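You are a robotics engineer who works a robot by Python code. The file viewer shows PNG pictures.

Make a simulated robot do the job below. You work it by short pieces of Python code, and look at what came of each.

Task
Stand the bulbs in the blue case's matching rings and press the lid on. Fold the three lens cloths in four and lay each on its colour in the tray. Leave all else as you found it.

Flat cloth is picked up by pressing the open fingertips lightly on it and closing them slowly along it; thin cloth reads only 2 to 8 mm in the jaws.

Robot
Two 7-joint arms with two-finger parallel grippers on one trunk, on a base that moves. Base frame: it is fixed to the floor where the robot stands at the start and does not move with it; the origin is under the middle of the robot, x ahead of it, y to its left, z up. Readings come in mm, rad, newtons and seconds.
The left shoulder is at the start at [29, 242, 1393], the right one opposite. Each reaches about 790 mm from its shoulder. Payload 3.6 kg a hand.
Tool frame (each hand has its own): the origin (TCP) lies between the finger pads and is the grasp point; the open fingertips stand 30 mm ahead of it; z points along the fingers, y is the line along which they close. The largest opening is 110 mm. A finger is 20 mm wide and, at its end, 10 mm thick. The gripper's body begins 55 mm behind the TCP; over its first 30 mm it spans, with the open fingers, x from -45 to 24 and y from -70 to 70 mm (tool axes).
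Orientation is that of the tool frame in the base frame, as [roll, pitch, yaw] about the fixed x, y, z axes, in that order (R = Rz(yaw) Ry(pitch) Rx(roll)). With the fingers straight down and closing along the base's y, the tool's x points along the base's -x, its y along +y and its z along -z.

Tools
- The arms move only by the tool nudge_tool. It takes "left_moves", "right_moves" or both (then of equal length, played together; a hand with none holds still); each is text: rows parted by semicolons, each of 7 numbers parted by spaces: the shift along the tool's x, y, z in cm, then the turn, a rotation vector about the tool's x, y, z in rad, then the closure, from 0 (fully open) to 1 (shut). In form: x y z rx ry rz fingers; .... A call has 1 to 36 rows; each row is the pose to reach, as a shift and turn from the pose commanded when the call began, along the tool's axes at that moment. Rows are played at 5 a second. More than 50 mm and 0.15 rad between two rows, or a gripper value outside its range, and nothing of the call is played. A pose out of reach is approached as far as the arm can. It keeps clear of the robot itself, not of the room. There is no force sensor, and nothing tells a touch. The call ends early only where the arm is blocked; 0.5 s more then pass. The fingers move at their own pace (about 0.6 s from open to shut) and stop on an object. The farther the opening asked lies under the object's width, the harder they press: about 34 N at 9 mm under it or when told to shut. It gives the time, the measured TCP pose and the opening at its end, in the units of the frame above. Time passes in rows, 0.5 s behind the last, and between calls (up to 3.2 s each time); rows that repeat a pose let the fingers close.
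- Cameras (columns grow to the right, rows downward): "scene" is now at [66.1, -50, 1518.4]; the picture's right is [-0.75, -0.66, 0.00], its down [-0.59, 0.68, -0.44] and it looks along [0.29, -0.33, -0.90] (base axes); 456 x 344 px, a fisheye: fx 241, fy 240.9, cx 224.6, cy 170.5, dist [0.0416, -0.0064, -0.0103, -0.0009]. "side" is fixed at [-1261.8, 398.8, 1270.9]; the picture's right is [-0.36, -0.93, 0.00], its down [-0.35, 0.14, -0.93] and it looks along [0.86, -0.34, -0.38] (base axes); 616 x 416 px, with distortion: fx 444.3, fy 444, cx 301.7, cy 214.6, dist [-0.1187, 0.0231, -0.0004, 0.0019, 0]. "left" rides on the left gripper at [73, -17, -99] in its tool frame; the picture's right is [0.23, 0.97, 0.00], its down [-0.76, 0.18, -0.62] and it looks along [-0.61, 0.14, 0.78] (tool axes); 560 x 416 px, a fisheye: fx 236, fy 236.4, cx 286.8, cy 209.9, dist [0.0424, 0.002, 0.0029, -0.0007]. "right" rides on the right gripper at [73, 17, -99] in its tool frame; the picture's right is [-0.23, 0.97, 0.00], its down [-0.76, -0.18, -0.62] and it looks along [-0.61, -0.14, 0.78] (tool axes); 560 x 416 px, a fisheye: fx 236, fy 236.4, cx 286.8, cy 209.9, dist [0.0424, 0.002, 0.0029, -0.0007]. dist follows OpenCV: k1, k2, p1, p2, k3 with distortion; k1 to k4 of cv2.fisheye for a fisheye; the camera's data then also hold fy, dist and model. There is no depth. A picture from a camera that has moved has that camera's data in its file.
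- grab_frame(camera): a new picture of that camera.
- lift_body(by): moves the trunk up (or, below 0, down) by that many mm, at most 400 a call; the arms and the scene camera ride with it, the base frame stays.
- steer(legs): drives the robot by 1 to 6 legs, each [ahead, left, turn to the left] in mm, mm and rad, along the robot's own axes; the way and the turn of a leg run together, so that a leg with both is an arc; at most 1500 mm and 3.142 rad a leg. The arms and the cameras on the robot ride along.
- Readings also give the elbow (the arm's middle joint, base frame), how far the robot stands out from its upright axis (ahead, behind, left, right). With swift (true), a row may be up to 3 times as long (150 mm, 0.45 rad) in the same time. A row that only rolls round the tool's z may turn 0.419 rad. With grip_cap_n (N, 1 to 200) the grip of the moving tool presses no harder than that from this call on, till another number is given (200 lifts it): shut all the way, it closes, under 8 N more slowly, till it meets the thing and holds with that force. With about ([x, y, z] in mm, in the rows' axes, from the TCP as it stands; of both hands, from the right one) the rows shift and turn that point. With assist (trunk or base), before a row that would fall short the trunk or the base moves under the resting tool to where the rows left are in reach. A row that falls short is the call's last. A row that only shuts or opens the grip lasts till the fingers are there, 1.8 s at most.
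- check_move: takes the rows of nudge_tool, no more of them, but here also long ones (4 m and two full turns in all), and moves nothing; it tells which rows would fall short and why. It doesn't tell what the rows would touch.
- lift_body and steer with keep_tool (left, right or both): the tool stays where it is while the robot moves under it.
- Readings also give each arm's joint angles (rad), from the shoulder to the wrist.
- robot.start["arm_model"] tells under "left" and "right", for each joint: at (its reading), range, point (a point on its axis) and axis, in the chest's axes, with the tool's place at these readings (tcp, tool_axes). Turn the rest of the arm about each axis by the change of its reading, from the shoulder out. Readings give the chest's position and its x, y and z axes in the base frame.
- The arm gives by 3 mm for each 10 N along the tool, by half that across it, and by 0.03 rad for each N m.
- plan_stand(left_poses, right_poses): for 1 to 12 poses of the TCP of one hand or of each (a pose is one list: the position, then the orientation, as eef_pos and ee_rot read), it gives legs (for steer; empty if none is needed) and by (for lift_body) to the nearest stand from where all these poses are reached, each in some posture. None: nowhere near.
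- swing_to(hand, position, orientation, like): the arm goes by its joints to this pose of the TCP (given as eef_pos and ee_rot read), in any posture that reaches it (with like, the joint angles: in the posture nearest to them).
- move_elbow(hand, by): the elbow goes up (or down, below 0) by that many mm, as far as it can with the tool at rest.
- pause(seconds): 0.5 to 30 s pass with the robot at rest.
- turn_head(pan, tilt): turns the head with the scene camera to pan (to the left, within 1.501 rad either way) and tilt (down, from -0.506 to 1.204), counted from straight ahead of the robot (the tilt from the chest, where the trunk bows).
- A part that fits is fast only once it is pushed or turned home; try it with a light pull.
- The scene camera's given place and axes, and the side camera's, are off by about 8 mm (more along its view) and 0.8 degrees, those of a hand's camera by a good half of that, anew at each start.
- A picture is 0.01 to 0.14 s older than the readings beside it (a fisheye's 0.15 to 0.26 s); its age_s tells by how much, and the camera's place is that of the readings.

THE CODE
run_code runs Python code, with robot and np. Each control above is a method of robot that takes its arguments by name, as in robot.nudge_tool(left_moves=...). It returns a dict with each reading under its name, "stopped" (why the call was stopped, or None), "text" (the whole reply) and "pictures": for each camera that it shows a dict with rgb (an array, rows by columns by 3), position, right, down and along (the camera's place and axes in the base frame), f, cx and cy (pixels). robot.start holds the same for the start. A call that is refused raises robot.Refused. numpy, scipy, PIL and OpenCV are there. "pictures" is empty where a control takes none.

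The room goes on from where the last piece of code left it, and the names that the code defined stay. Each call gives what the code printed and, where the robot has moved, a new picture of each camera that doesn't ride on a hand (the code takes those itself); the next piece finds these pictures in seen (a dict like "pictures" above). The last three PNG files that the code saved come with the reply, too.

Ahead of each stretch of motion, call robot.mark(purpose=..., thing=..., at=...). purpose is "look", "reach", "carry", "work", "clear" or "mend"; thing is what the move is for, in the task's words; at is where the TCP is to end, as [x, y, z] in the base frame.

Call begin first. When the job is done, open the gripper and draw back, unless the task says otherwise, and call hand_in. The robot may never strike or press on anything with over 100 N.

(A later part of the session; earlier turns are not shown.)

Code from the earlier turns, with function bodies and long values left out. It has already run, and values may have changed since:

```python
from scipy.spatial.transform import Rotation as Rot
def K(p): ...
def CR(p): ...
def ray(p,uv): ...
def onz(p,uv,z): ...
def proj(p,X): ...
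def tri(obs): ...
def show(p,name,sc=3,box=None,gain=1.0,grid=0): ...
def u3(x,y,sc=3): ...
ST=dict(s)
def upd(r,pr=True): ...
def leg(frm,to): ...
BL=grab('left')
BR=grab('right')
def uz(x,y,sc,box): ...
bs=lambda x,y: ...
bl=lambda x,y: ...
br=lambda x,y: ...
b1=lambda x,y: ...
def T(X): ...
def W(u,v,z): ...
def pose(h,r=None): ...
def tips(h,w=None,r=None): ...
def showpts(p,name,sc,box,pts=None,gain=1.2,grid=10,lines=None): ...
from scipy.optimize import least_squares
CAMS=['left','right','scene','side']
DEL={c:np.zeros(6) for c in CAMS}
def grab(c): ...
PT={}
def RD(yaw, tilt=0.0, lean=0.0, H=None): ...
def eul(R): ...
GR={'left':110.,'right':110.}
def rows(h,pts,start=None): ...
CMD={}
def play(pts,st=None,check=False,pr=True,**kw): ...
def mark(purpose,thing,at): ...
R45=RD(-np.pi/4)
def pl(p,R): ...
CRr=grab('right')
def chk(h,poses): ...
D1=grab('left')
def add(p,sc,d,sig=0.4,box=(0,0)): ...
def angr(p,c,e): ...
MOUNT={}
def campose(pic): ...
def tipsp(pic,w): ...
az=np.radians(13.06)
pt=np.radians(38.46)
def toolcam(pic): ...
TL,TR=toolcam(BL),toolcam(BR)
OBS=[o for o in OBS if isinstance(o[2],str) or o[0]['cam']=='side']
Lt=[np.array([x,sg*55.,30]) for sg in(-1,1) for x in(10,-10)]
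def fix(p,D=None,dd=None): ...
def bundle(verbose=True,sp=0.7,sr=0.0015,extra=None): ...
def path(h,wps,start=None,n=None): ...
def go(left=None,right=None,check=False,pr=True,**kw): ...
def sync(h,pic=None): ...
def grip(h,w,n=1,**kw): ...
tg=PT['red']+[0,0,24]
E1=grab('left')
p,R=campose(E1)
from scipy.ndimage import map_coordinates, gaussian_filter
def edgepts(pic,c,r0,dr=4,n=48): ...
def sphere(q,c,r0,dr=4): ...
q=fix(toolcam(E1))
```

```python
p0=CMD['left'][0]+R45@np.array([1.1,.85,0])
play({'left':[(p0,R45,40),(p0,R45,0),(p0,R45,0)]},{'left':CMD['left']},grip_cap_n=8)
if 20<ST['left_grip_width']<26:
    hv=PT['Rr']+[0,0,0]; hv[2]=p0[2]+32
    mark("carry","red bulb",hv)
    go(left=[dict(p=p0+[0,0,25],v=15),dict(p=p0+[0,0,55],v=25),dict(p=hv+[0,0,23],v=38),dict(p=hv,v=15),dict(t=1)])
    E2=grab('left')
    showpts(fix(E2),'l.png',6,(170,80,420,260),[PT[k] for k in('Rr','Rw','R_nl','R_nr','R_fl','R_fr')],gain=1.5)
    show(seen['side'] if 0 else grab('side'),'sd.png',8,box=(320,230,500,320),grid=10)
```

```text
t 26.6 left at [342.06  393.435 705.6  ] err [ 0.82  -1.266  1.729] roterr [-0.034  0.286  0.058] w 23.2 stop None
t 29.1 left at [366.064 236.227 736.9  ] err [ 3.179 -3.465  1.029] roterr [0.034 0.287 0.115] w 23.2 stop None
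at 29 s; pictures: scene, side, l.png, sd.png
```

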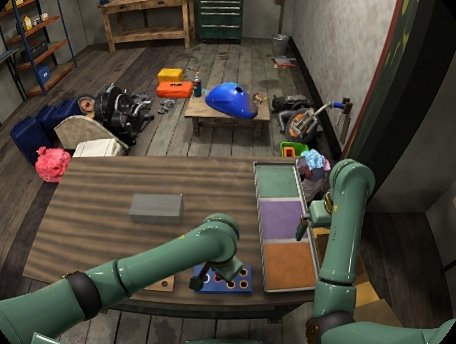

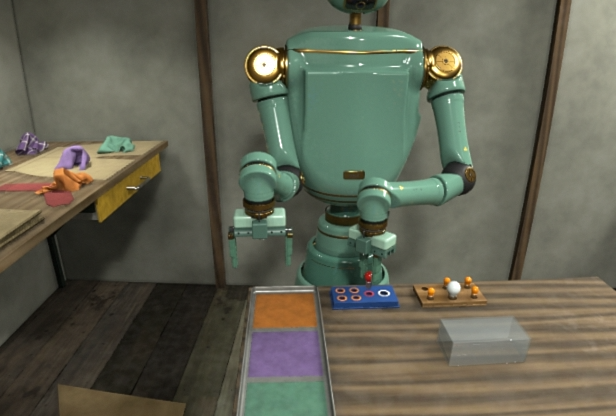

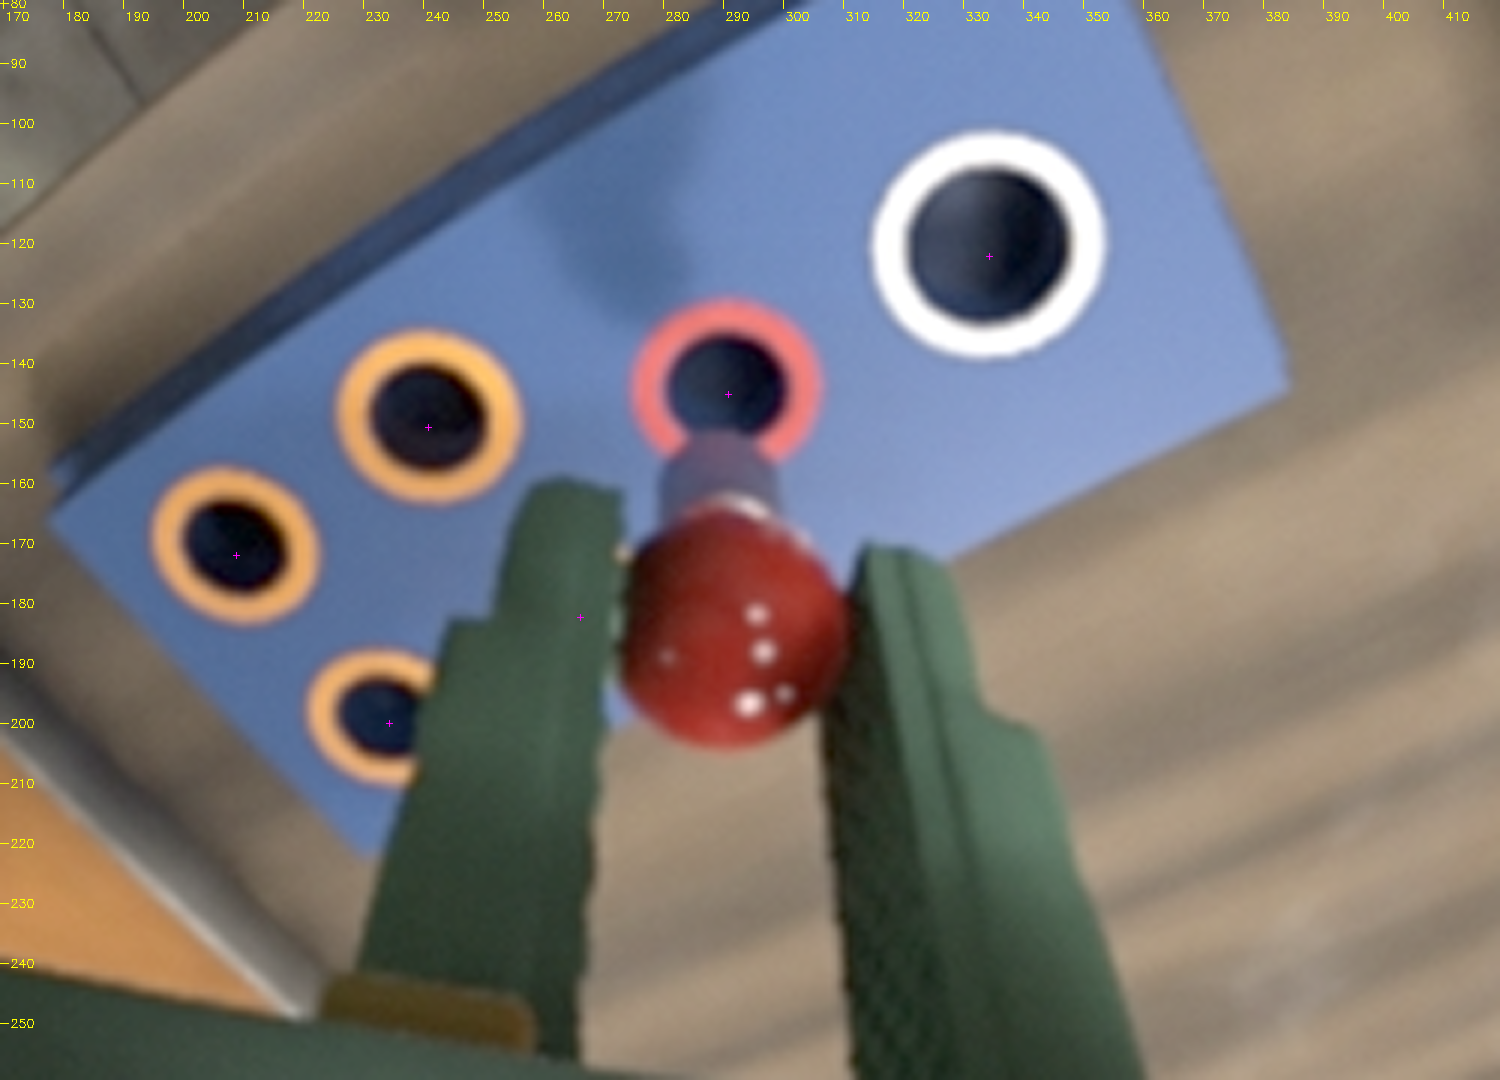

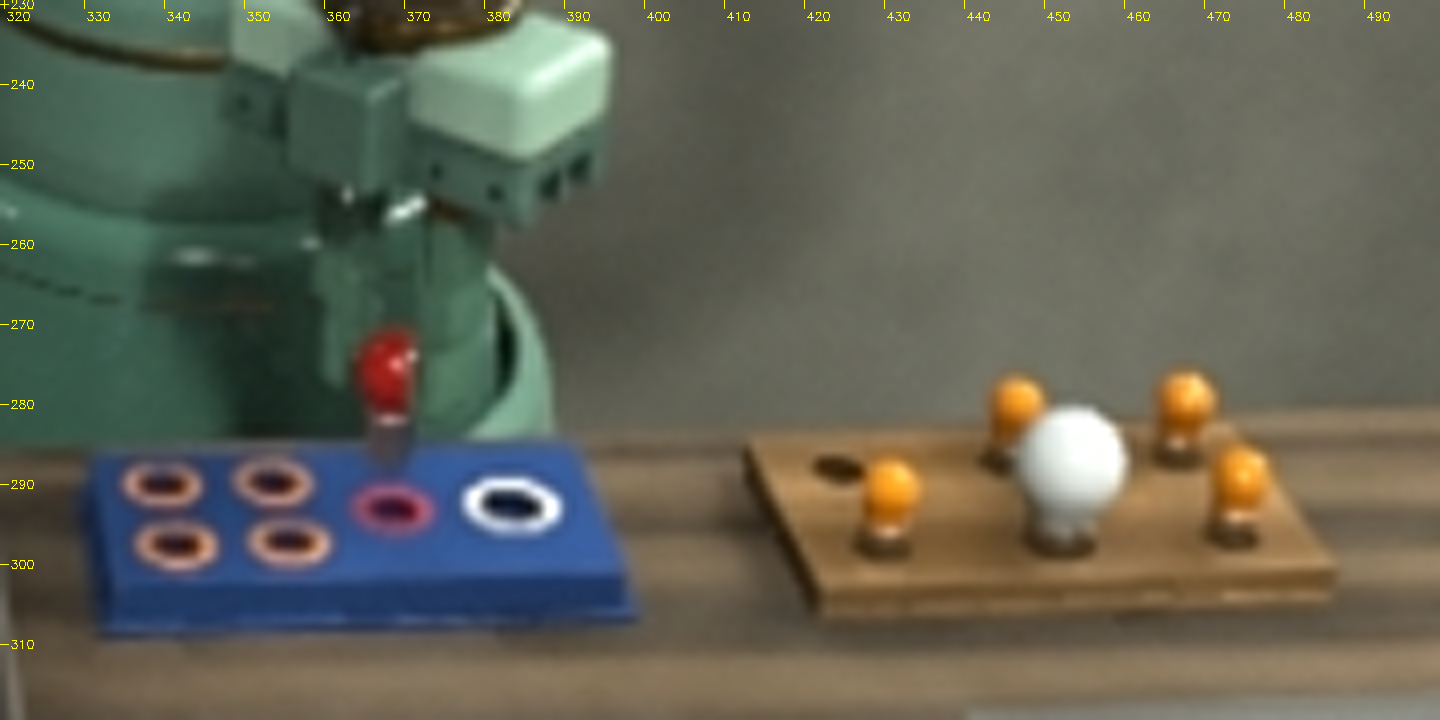

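```python
def circle_on(q,X,rad,z,dr=2.2,n=60):
    """fit a circle of about radius rad round X on plane z (frame of q)"""
    im=q['rgb'].astype(float); X=np.array(X,float); X[2]=z
    for it in range(3):
        rs=np.arange(rad-dr,rad+dr,0.08); E=[]
        for a in np.linspace(0,2*np.pi,n,endpoint=False):
            P=X+np.outer(rs,[np.cos(a),np.sin(a),0]); uv=proj(q,P)
            pr=np.array([map_coordinates(im[...,k],[uv[:,1],uv[:,0]],order=1,mode='nearest') for k in range(3)])
            pr=gaussian_filter(pr,(0,4)); g=np.linalg.norm(np.gradient(pr,axis=1),axis=0); i=np.argmax(g)
            if 2<i<len(rs)-3: E.append(P[i,:2])
        E=np.array(E)
        if len(E)<10: return X,rad,0
        so=least_squares(lambda x:np.linalg.norm(E-x[:2],axis=1)-x[2],[X[0],X[1],rad],loss='cauchy',f_scale=0.15)
        X[:2]=so.x[:2]; rad=so.x[2]; dr=1.4
    return X,rad,float(np.sum(np.abs(so.fun)<0.35)/n)
RR={'Rr':12,'Rw':14.5,'R_nl':12.3,'R_nr':12.3,'R_fl':12.3,'R_fr':12.3}
q=fix(E2); res={}
for k in RR:
    X,rad,gd=circle_on(q,PT[k],RR[k],659.5); Xi,ri,gi=circle_on(q,X,rad-4.3,659.5,dr=1.5)
    res[k]=X; print(k,T(X),round(rad,2),gd,T(Xi),round(ri,2),gi)
p,R=campose(E2); print('tcp',T(p),T(pose('left')[0]), 'ring in tool',R.T@(res['Rr']-p))
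qt=fix(toolcam(E2)); c,a,gd=sphere(qt,(291,184),19.9); print(c,gd,qt['position']+ray(qt,[c])[0]*12/np.sin(a))
def circ(c,r,n=24): return np.array([np.array(c)+r*np.array([np.cos(a),np.sin(a),0]) for a in np.linspace(0,2*np.pi,n+1)])
showpts(qt,'l.png',14,(255,120,330,215),lines=[circ([0,0,58],6),circ([0,0,40],6)],gain=1.5)
```

```text
Rr [362.29  239.831 659.5  ] 12.37 0.85 [362.212 239.887 659.5  ] 8.17 0.8333333333333334
Rw [362.703 278.92  659.5  ] 14.97 1.0 [362.587 278.851 659.5  ] 10.84 1.0
R_nl [343.999 203.915 659.5  ] 12.44 0.9833333333333333 [343.971 203.906 659.5  ] 8.28 1.0
R_nr [343.696 167.79  659.5  ] 12.42 0.95 [343.635 167.848 659.5  ] 8.22 1.0
R_fl [380.023 203.625 659.5  ] 12.64 0.48333333333333334 [378.417 204.485 659.5  ] 8.12 0.4
R_fr [379.868 167.51  659.5  ] 12.54 0.65 [379.545 167.429 659.5  ] 8.13 0.6666666666666666
tcp [364.183 237.117 738.38 ] [366.064 236.227 736.9  ] ring in tool [ 2.882  0.436 78.896]
[290.648 184.637] 0.6521739130434783 [-1.362  0.848 25.552]
at 29 s; pictures: l.png
```

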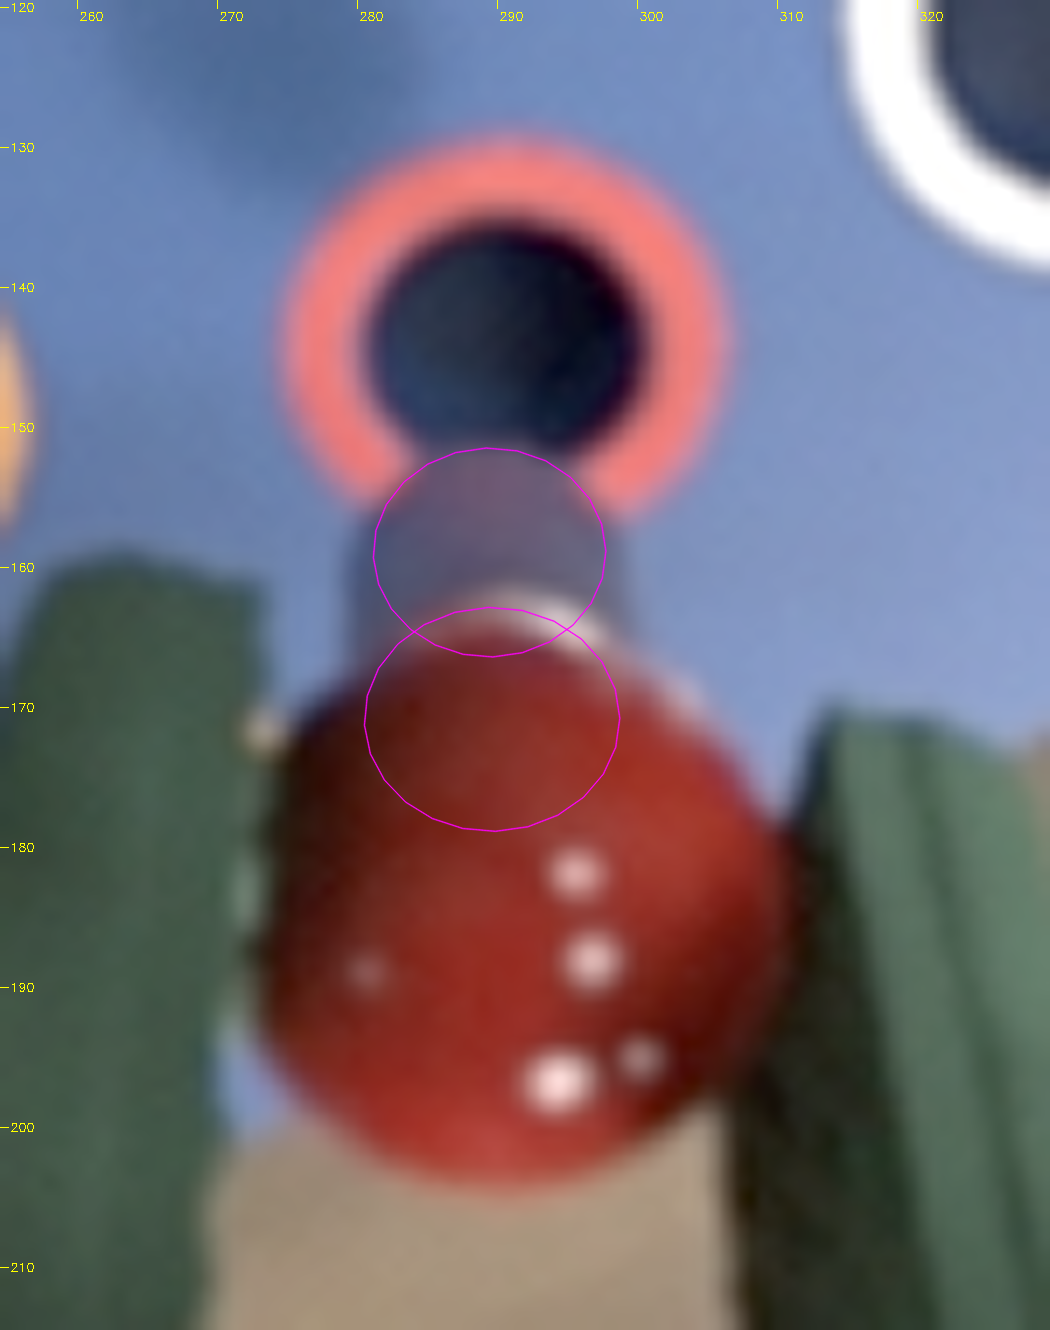

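```python
p1=CMD['left'][0]+R45@np.array([3.7,.4,16])
mark("carry","red bulb",p1-[0,0,13])
go(left=[dict(p=p1,v=8),dict(t=1)])
E3=grab('left'); q=fix(E3); p,R=campose(E3)
def rings(pic,keys):
    q=fix(pic); out={}
    for k in keys:
        X,rad,gd=circle_on(q,PT[k],RR[k],659.5,dr=3); out[k]=X; print('  ',k,T(X-PT[k]),round(rad,2),round(gd,2))
    return out
RR={'Rr':12.4,'Rw':15,'R_nl':12.4,'R_nr':12.4,'R_fl':12.4,'R_fr':12.4}
for k in res:
    if k!='R_fl': PT[k]=res[k].copy()
PT['R_fl']=PT['R_nl']+PT['R_fr']-PT['R_nr']
o=rings(E3,['Rr','Rw','R_nl','R_nr']); print('ring in tool',R.T@(o['Rr']-p),T(p))
showpts(fix(toolcam(E3)),'l.png',14,(255,120,330,215),lines=[circ([-1,0,58],7)],gain=1.5)
```

```text
t 30.5 left at [361.136 241.737 720.6  ] err [ 0.584 -0.854  0.729] roterr [0.034 0.172 0.115] w 23.2 stop None
   Rr [ 0.895 -0.871  0.   ] 12.5 0.77
   Rw [ 0.642 -0.625  0.   ] 14.94 1.0
   R_nl [ 0.813 -1.029  0.   ] 12.51 0.98
   R_nr [ 0.798 -1.356  0.   ] 12.55 1.0
ring in tool [-3.337  0.949 60.835] [360.202 240.631 720.337]
at 31 s; pictures: scene, side, l.png
```

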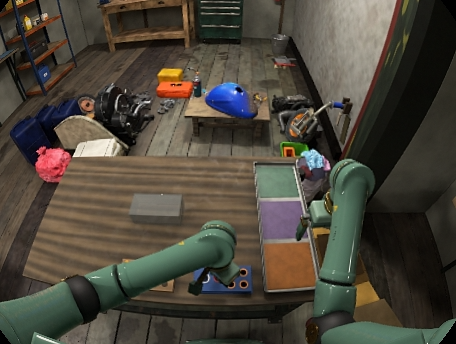

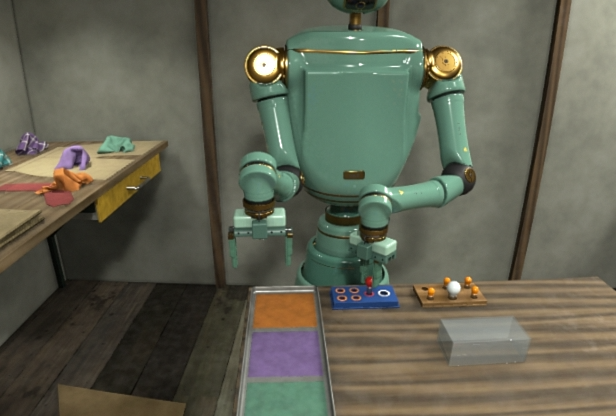

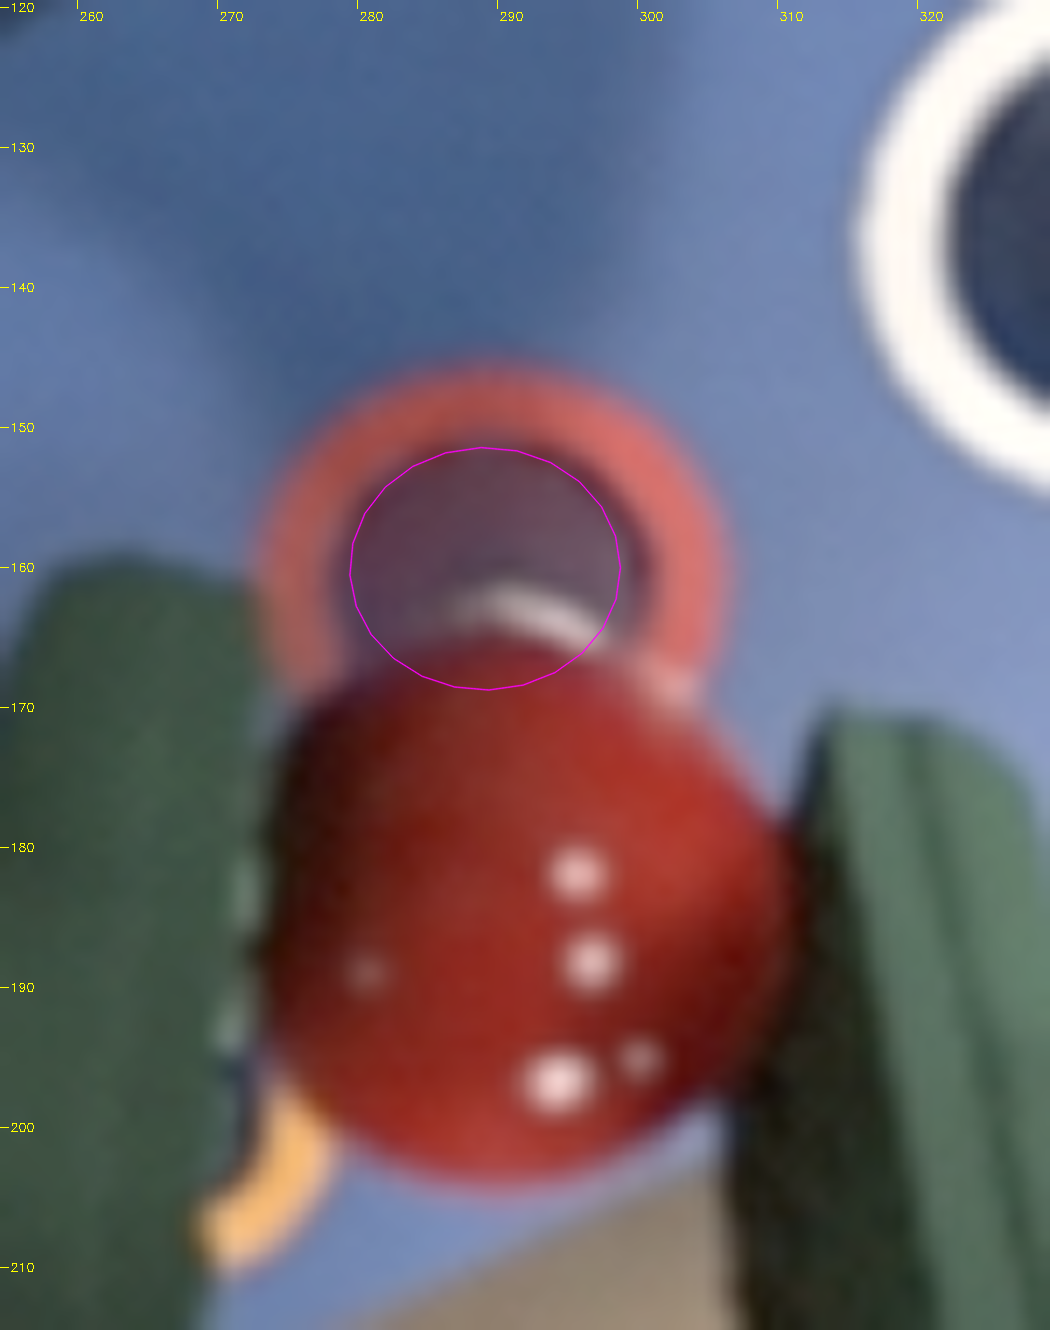

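```python
p2=CMD['left'][0]+R45@np.array([-2.3,.7,0])
go(left=[dict(p=p2,t=1.5,sm=1),dict(p=p2-[0,0,13],v=5),dict(t=1)])
E4=grab('left'); p,R=campose(E4)
o=rings(E4,['Rw','R_nl','R_nr']); print('ring in tool',R.T@(PT['Rr']+np.mean([o[k]-PT[k] for k in o],0)-p),T(p))
qt=fix(toolcam(E4)); c,a,gd=sphere(qt,(291,184),19.9); print(c,gd)
showpts(qt,'l.png',14,(255,120,330,215),gain=1.5)
show(grab('side'),'sd.png',8,box=(320,230,500,320),grid=10)
```

```text
t 32.1 left at [362.227 238.516 707.3  ] err [-0.446 -2.943  0.429] roterr [0.034 0.172 0.115] w 23.2 stop None
   Rw [ 0.844 -1.008  0.   ] 14.86 1.0
   R_nl [ 1.191 -1.128  0.   ] 12.42 1.0
   R_nr [ 1.248 -1.106  0.   ] 12.43 1.0
ring in tool [-0.968 -0.336 48.227] [363.012 239.582 707.729]
[290.667 184.501] 0.6136363636363636
at 32 s; pictures: scene, side, l.png, sd.png
```

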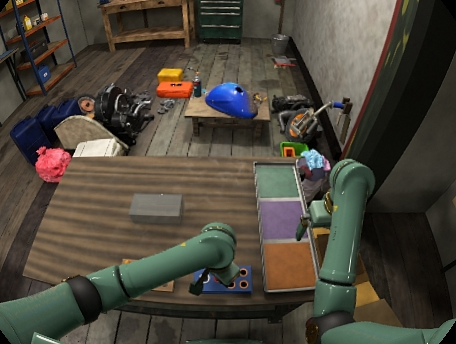

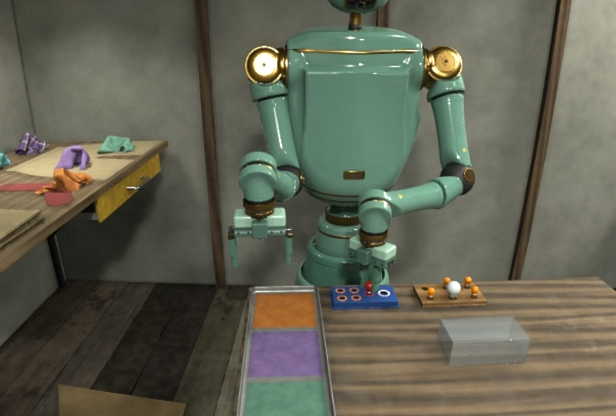

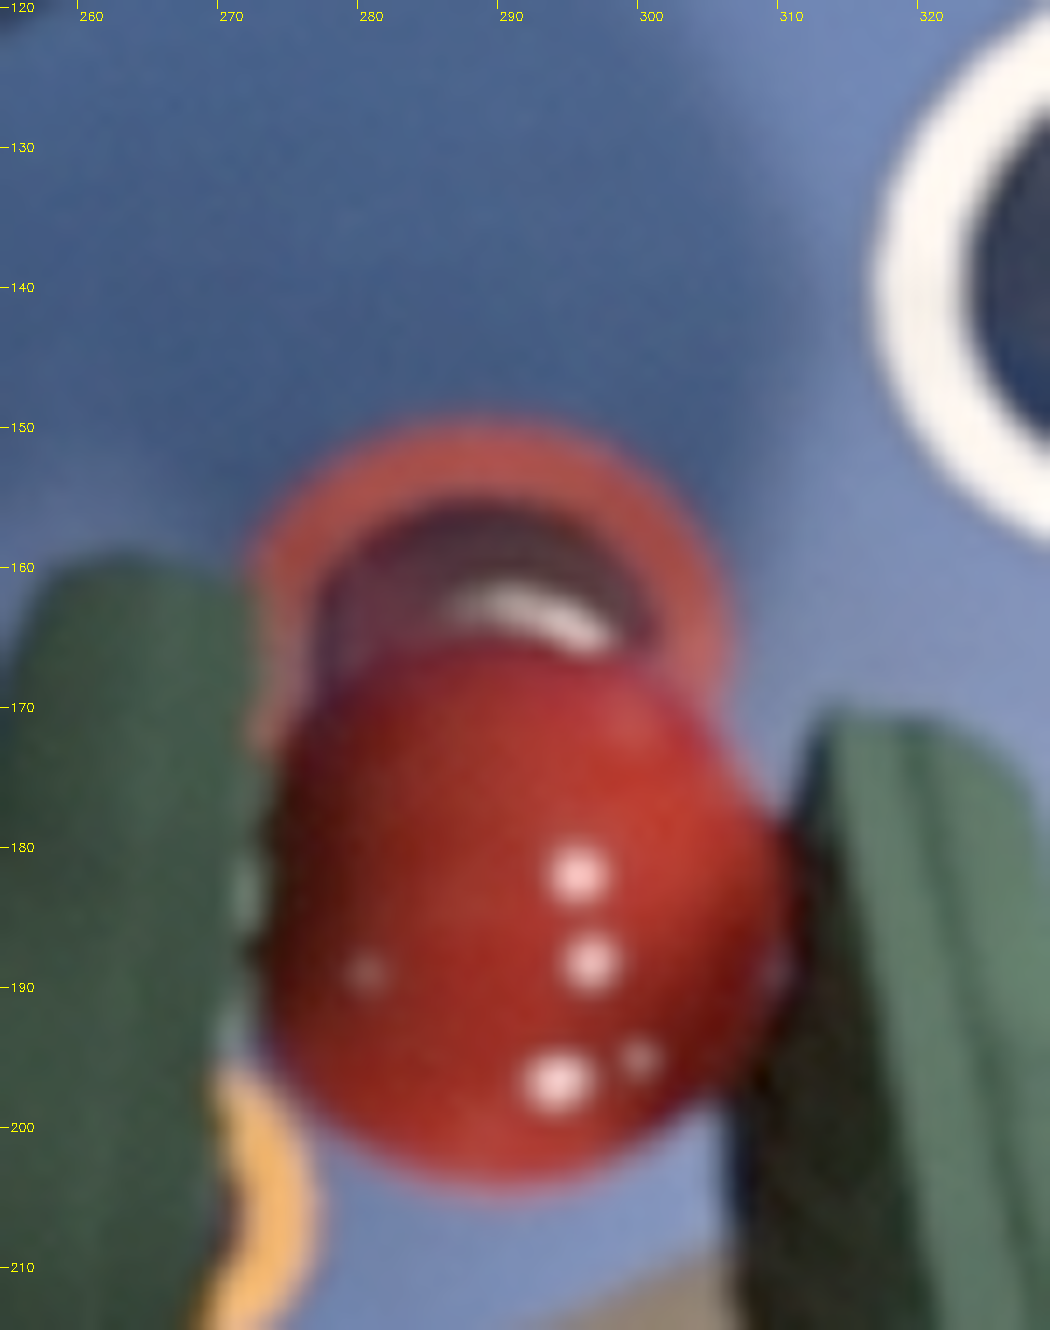

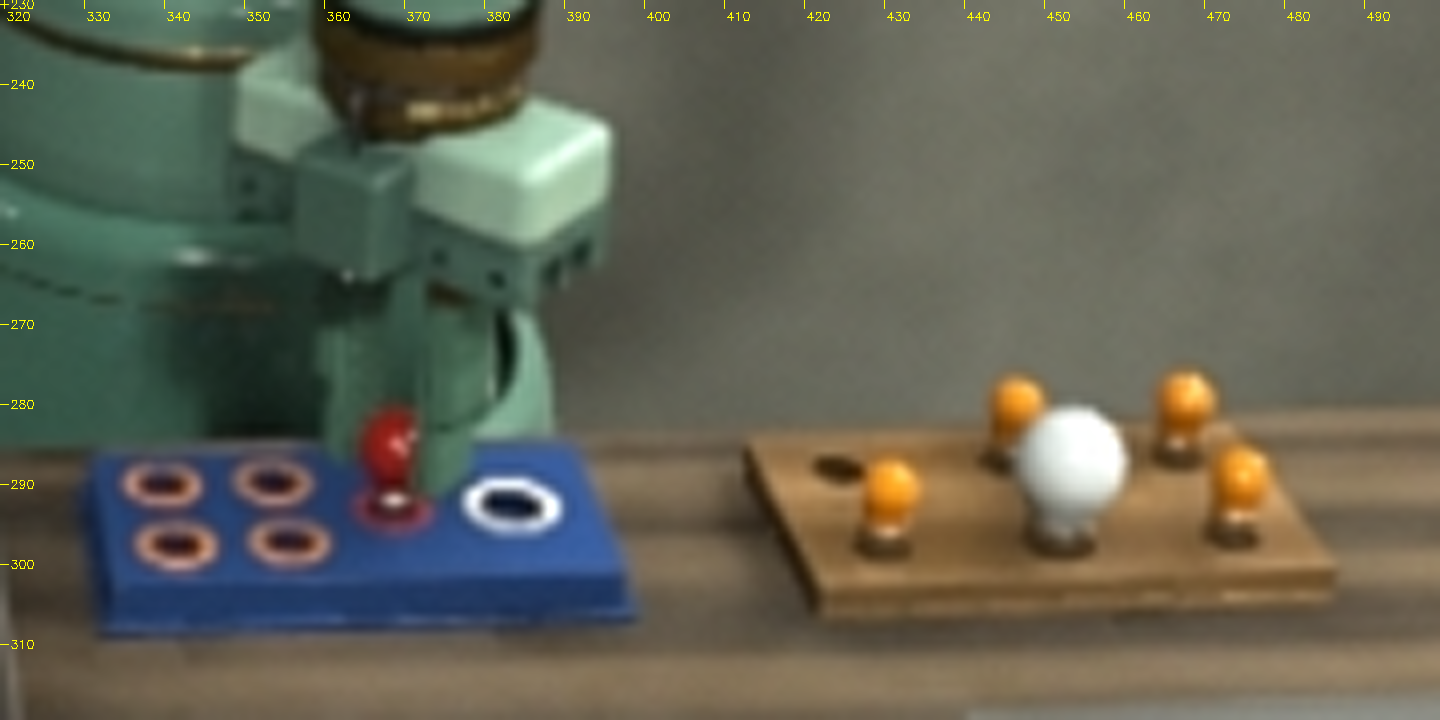

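```python
for k in RR: PT[k]=PT[k]+W(1.0,-1.0,0)
def release_and_reach(wrel,nxt,name,wopen,dz):
    p=CMD['left'][0]-[0,0,1.0]
    mark("clear",cur_name,p+[0,0,45])
    play({'left':[(p,R45,0),(p,R45,wrel)]},{'left':CMD['left']})
    tg=PT[nxt]+[0,0,dz]+W(-0.5,1.0,-0.5)
    mark("reach",name,tg)
    go(left=[dict(p=p+[0,0,22],v=18),dict(p=np.r_[p[:2],752],v=25),dict(p=np.r_[tg[:2],752],v=42,w=wopen),dict(p=tg+[0,0,18],v=16),dict(p=tg,v=9),dict(t=.6)])
def look_bulb(k,D_,dz):
    pic=grab('left'); qt=fix(toolcam(pic)); c0=proj(qt,[0,0,dz])[0]; dist=np.linalg.norm(np.array([0,0,dz])-qt['position'])
    c,a,gd=sphere(qt,c0,236*D_/2/dist,dr=5); X=onz(qt,[c],dz)[0]
    print(k,'fit',gd,'on plane',X,'by size',qt['position']+ray(qt,[c])[0]*D_/2/np.sin(a))
    showpts(qt,'l.png',6,(170,90,420,260),[X],gain=1.5)
    return X,pic
cur_name="red bulb"
release_and_reach(33,'white',"white bulb",50,23)
Xb,pic=look_bulb('white',34.5,23)
show(grab('side'),'sd.png',8,box=(320,230,500,320),grid=10)
```

```text
t 32.8 left at [363.107 239.659 707.1  ] err [ 0.434 -1.8    1.229] roterr [0.034 0.172 0.115] w 33.0 stop None
t 36.0 left at [389.34  451.472 706.2  ] err [-0.168 -0.603 -0.678] roterr [-0.034 -0.057  0.058] w 50.3 stop None
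white fit 0.851063829787234 on plane [-0.526  0.354 23.   ] by size [-0.122  0.251 22.339]
at 36 s; pictures: scene, side, l.png, sd.png
```

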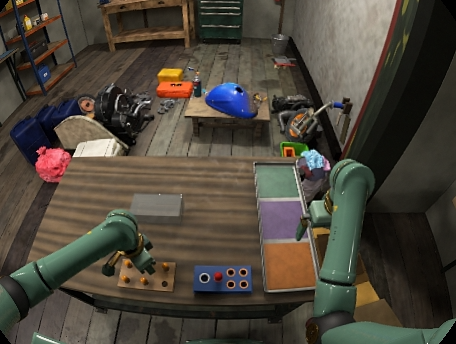

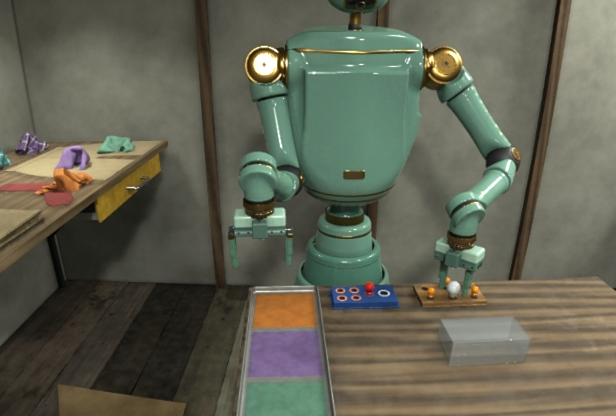

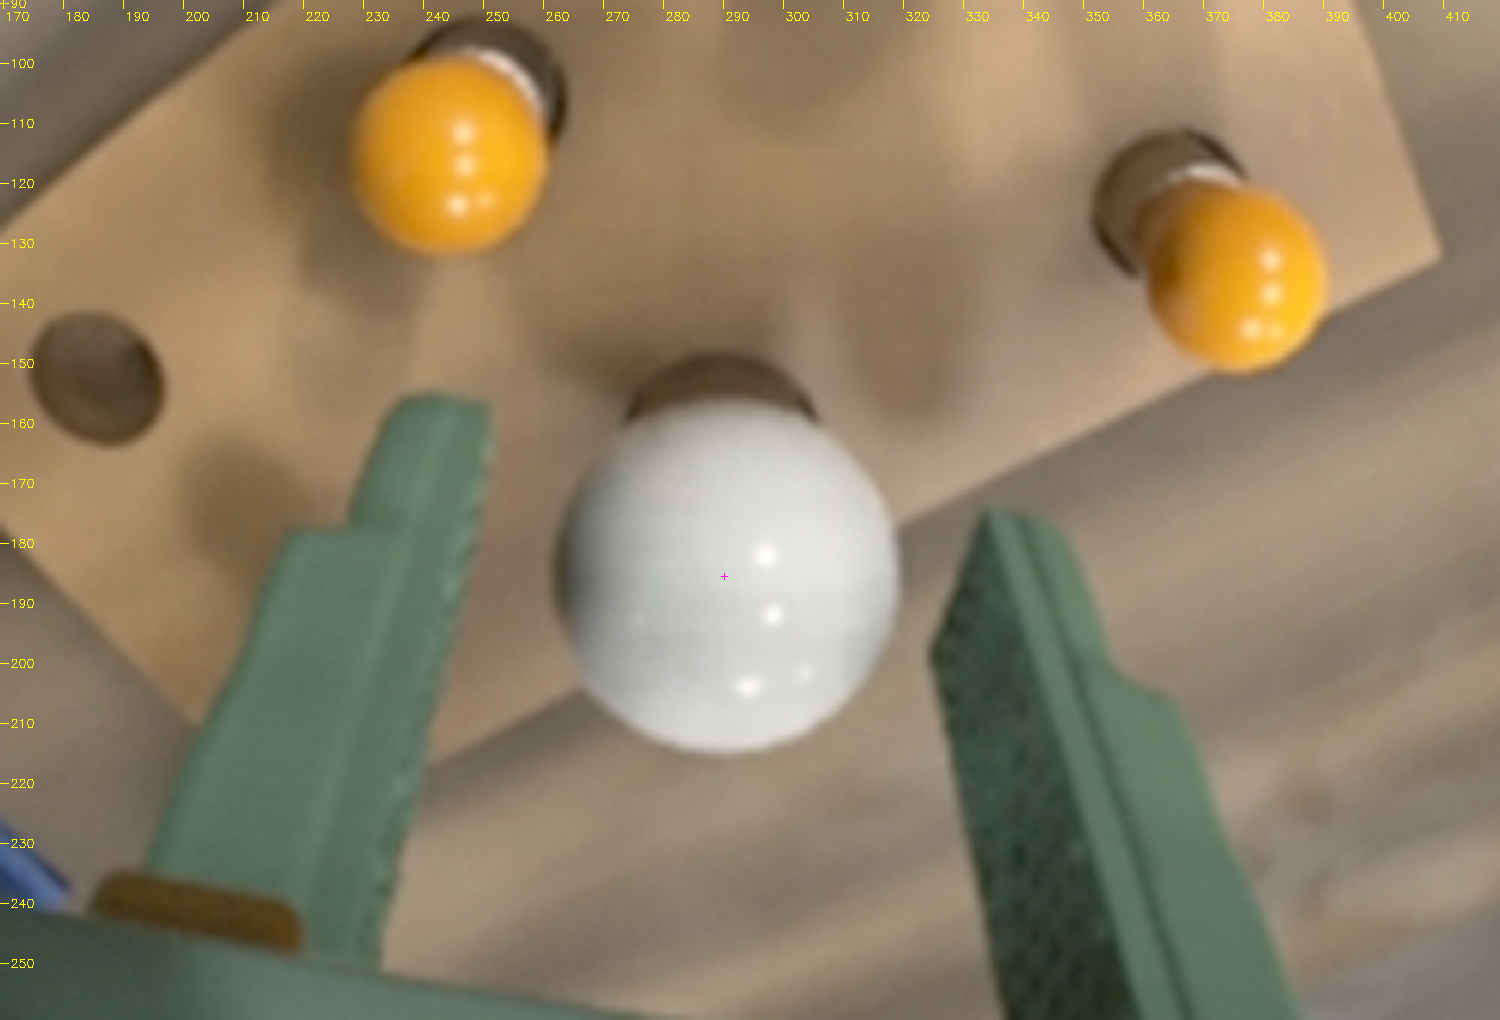

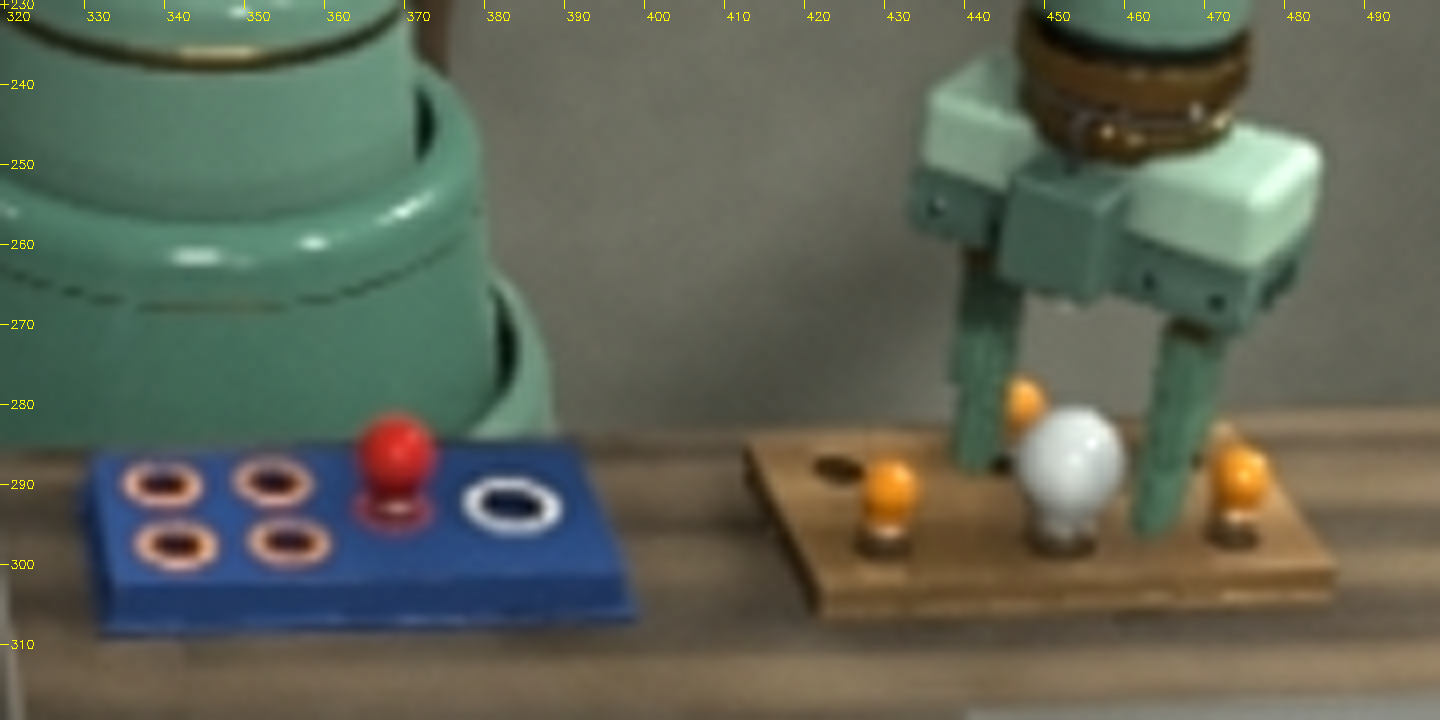

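```python
OFF=W(-0.3,1.9,0)   # commanded minus actual, at the case
def carry(Xb,ring,name,wmin,wmax):
    p0=CMD['left'][0]+R45@np.array([Xb[0],Xb[1],0]); w=GR['left']
    pre=[(p0,R45,w)] if np.hypot(*Xb[:2])>0.9 else []
    if not pre: p0=CMD['left'][0]
    play({'left':pre+[(p0,R45,0)]},{'left':CMD['left']},grip_cap_n=8)
    if not wmin<ST['left_grip_width']<wmax: print('width?'); return None
    hv=PT[ring]+OFF; hv[2]=p0[2]+21
    mark("carry",name,hv-[0,0,19])
    go(left=[dict(p=p0+[0,0,20],v=12),dict(p=p0+[0,0,58],v=25),dict(p=hv+[0,0,37],v=38),dict(p=hv+[0,0,14],v=11),dict(p=hv,v=6),dict(t=1)])
    return p0
def look_ring(ring,keys,D_,dz,rb):
    pic=grab('left'); p,R=campose(pic); o=rings(pic,keys)
    Xr=R.T@(PT[ring]+np.mean([o[k]-PT[k] for k in o],0)-p)
    qt=fix(toolcam(pic)); c0=proj(qt,[0,0,dz])[0]; dist=np.linalg.norm(np.array([0,0,dz])-qt['position'])
    c,a,gd=sphere(qt,c0,236*D_/2/dist,dr=3); X=onz(qt,[c],dz)[0]
    print('ring in tool',Xr,'globe',X,gd)
    showpts(qt,'l.png',9,(220,105,360,225),[X,Xr],lines=[circ([X[0],0,Xr[2]-7.5],rb)],gain=1.5)
    return Xr,X,pic
pk=carry(Xb,'Rw',"white bulb",31,37)
Xr,Xg,pic=look_ring('Rw',['Rw'],34.5,22.5,9.5)
```

```text
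t 37.6 left at [390.196 451.128 707.9  ] err [ 0.687 -0.946  1.022] roterr [ 0.206  0.057 -0.171] w 32.7 stop None
t 40.7 left at [364.693 277.678 728.7  ] err [ 1.29  -2.142  0.822] roterr [ 0.206  0.057 -0.171] w 32.7 stop None
   Rw [-0.377  1.483  0.   ] 14.76 0.77
ring in tool [ 1.163 -0.143 68.553] globe [-0.541  0.524 22.5  ] 0.8181818181818182
at 41 s; pictures: scene, side, l.png
```

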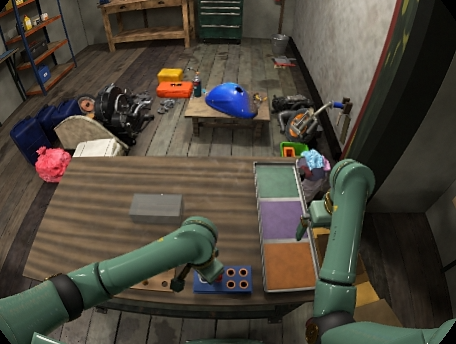

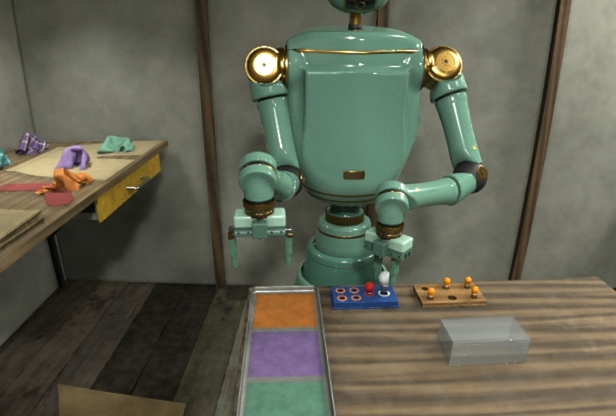

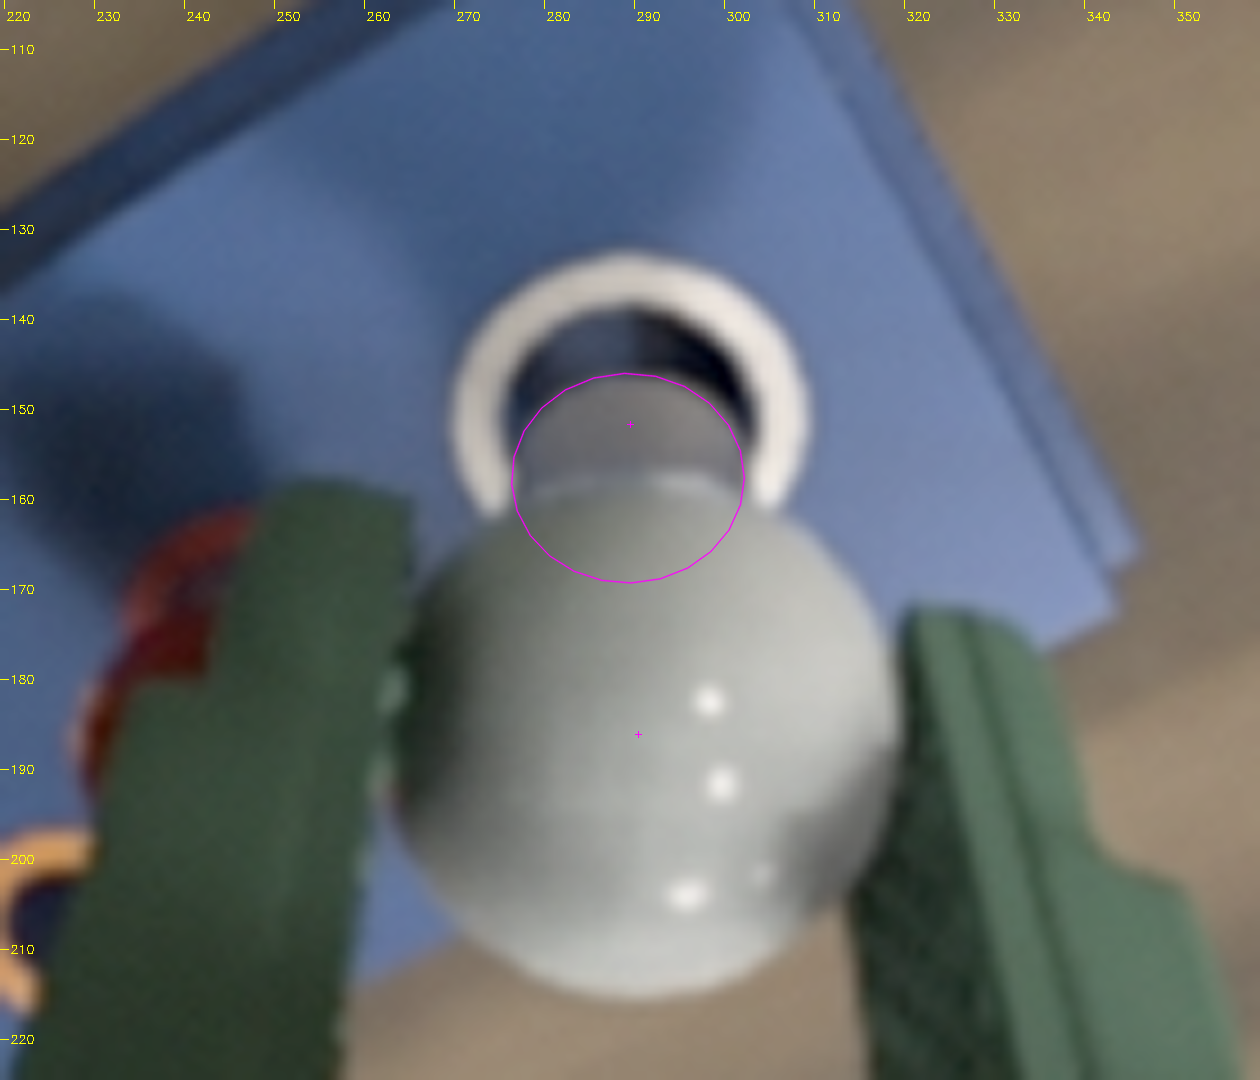

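```python
def insert(dx,dy,dz=18.5):
    p=CMD['left'][0]+R45@np.array([dx,dy,0])
    go(left=[dict(p=p-[0,0,2],t=1.5,sm=1),dict(p=p-[0,0,dz],v=5),dict(t=.6)])
def after(D_,dz,keys):
    pic=grab('left'); p,R=campose(pic); o=rings(pic,keys)
    qt=fix(toolcam(pic)); c0=proj(qt,[0,0,dz])[0]; dist=np.linalg.norm(np.array([0,0,dz])-qt['position'])
    c,a,gd=sphere(qt,c0,236*D_/2/dist,dr=3); X=onz(qt,[c],dz)[0]; print('globe',X,gd)
    showpts(qt,'l.png',6,(200,105,380,235),[X],gain=1.5)
    show(grab('side'),'sd.png',7,box=(320,250,500,320),grid=10)
    return X
insert(1.2,-0.1)
X=after(34.5,22.5,[])
```

```text
t 42.3 left at [362.37  280.797 710.4  ] err [-0.114  0.199  1.022] roterr [ 0.206  0.172 -0.172] w 32.7 stop None
globe [-0.517  0.446 22.5  ] 0.7674418604651163
at 42 s; pictures: scene, side, l.png, sd.png
```

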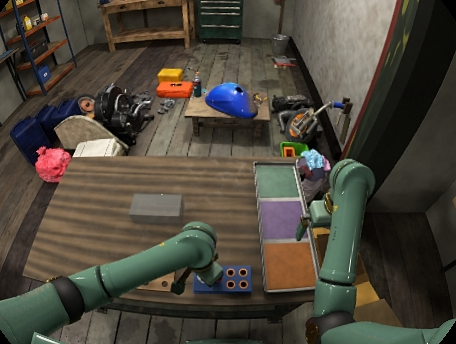

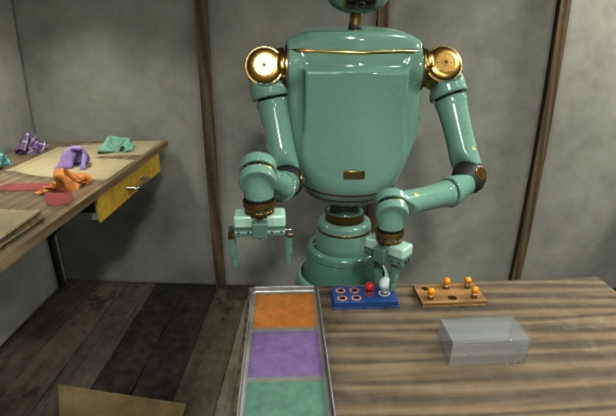

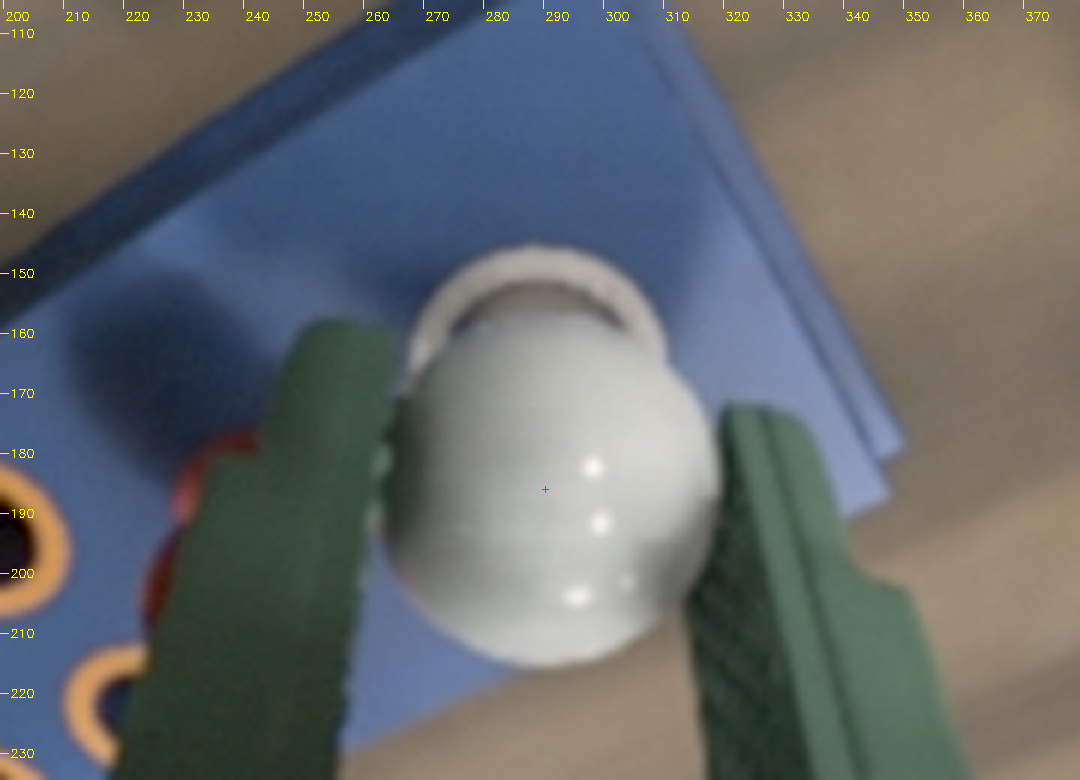

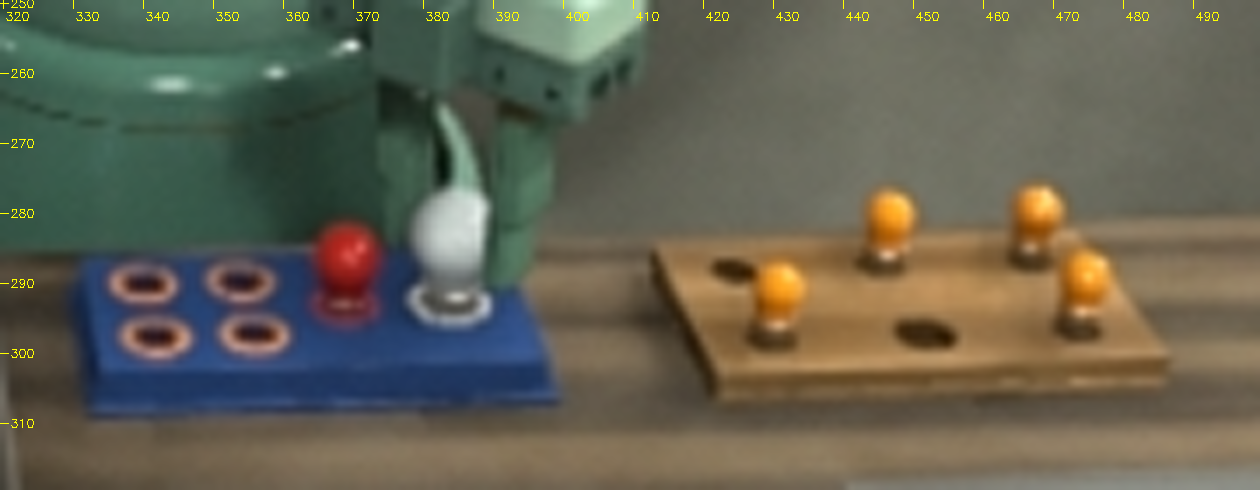

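```python
def release_and_reach(wrel,nxt,name,wopen,dz,Rn):
    global R45
    p=CMD['left'][0]-[0,0,1.0]; Ro=CMD['left'][1]
    mark("clear",cur_name,p+[0,0,45])
    play({'left':[(p,Ro,0),(p,Ro,wrel)]},{'left':CMD['left']})
    tg=PT[nxt]+[0,0,dz]+W(-0.5,1.0,-0.5)
    mark("reach",name,tg)
    go(left=[dict(p=p+[0,0,22],v=16),dict(p=np.r_[p[:2],755],v=25),dict(p=np.r_[tg[:2],748],v=42,w=wopen,R=Rn),dict(p=tg+[0,0,18],v=16),dict(p=tg,v=9),dict(t=.6)])
    R45=Rn
cur_name="white bulb"
release_and_reach(41,'o_fr',"orange bulb",34,24,RD(np.radians(-68)))
Xb,pic=look_bulb('o_fr',17.6,24)
show(grab('side'),'sd.png',7,box=(320,250,500,320),grid=10)
```

```text
t 43.0 left at [363.853 281.405 708.4  ] err [1.369 0.807 0.022] roterr [ 0.206  0.057 -0.171] w 40.8 stop None
t 45.7 left at [387.919 392.393 698.9  ] err [-0.992 -1.525 -0.442] roterr [ 0.034 -0.    -0.024] w 34.6 stop None
o_fr fit 0.4864864864864865 on plane [-1.469  1.618 24.   ] by size [-0.705  1.412 22.756]
at 46 s; pictures: scene, side, l.png, sd.png
```

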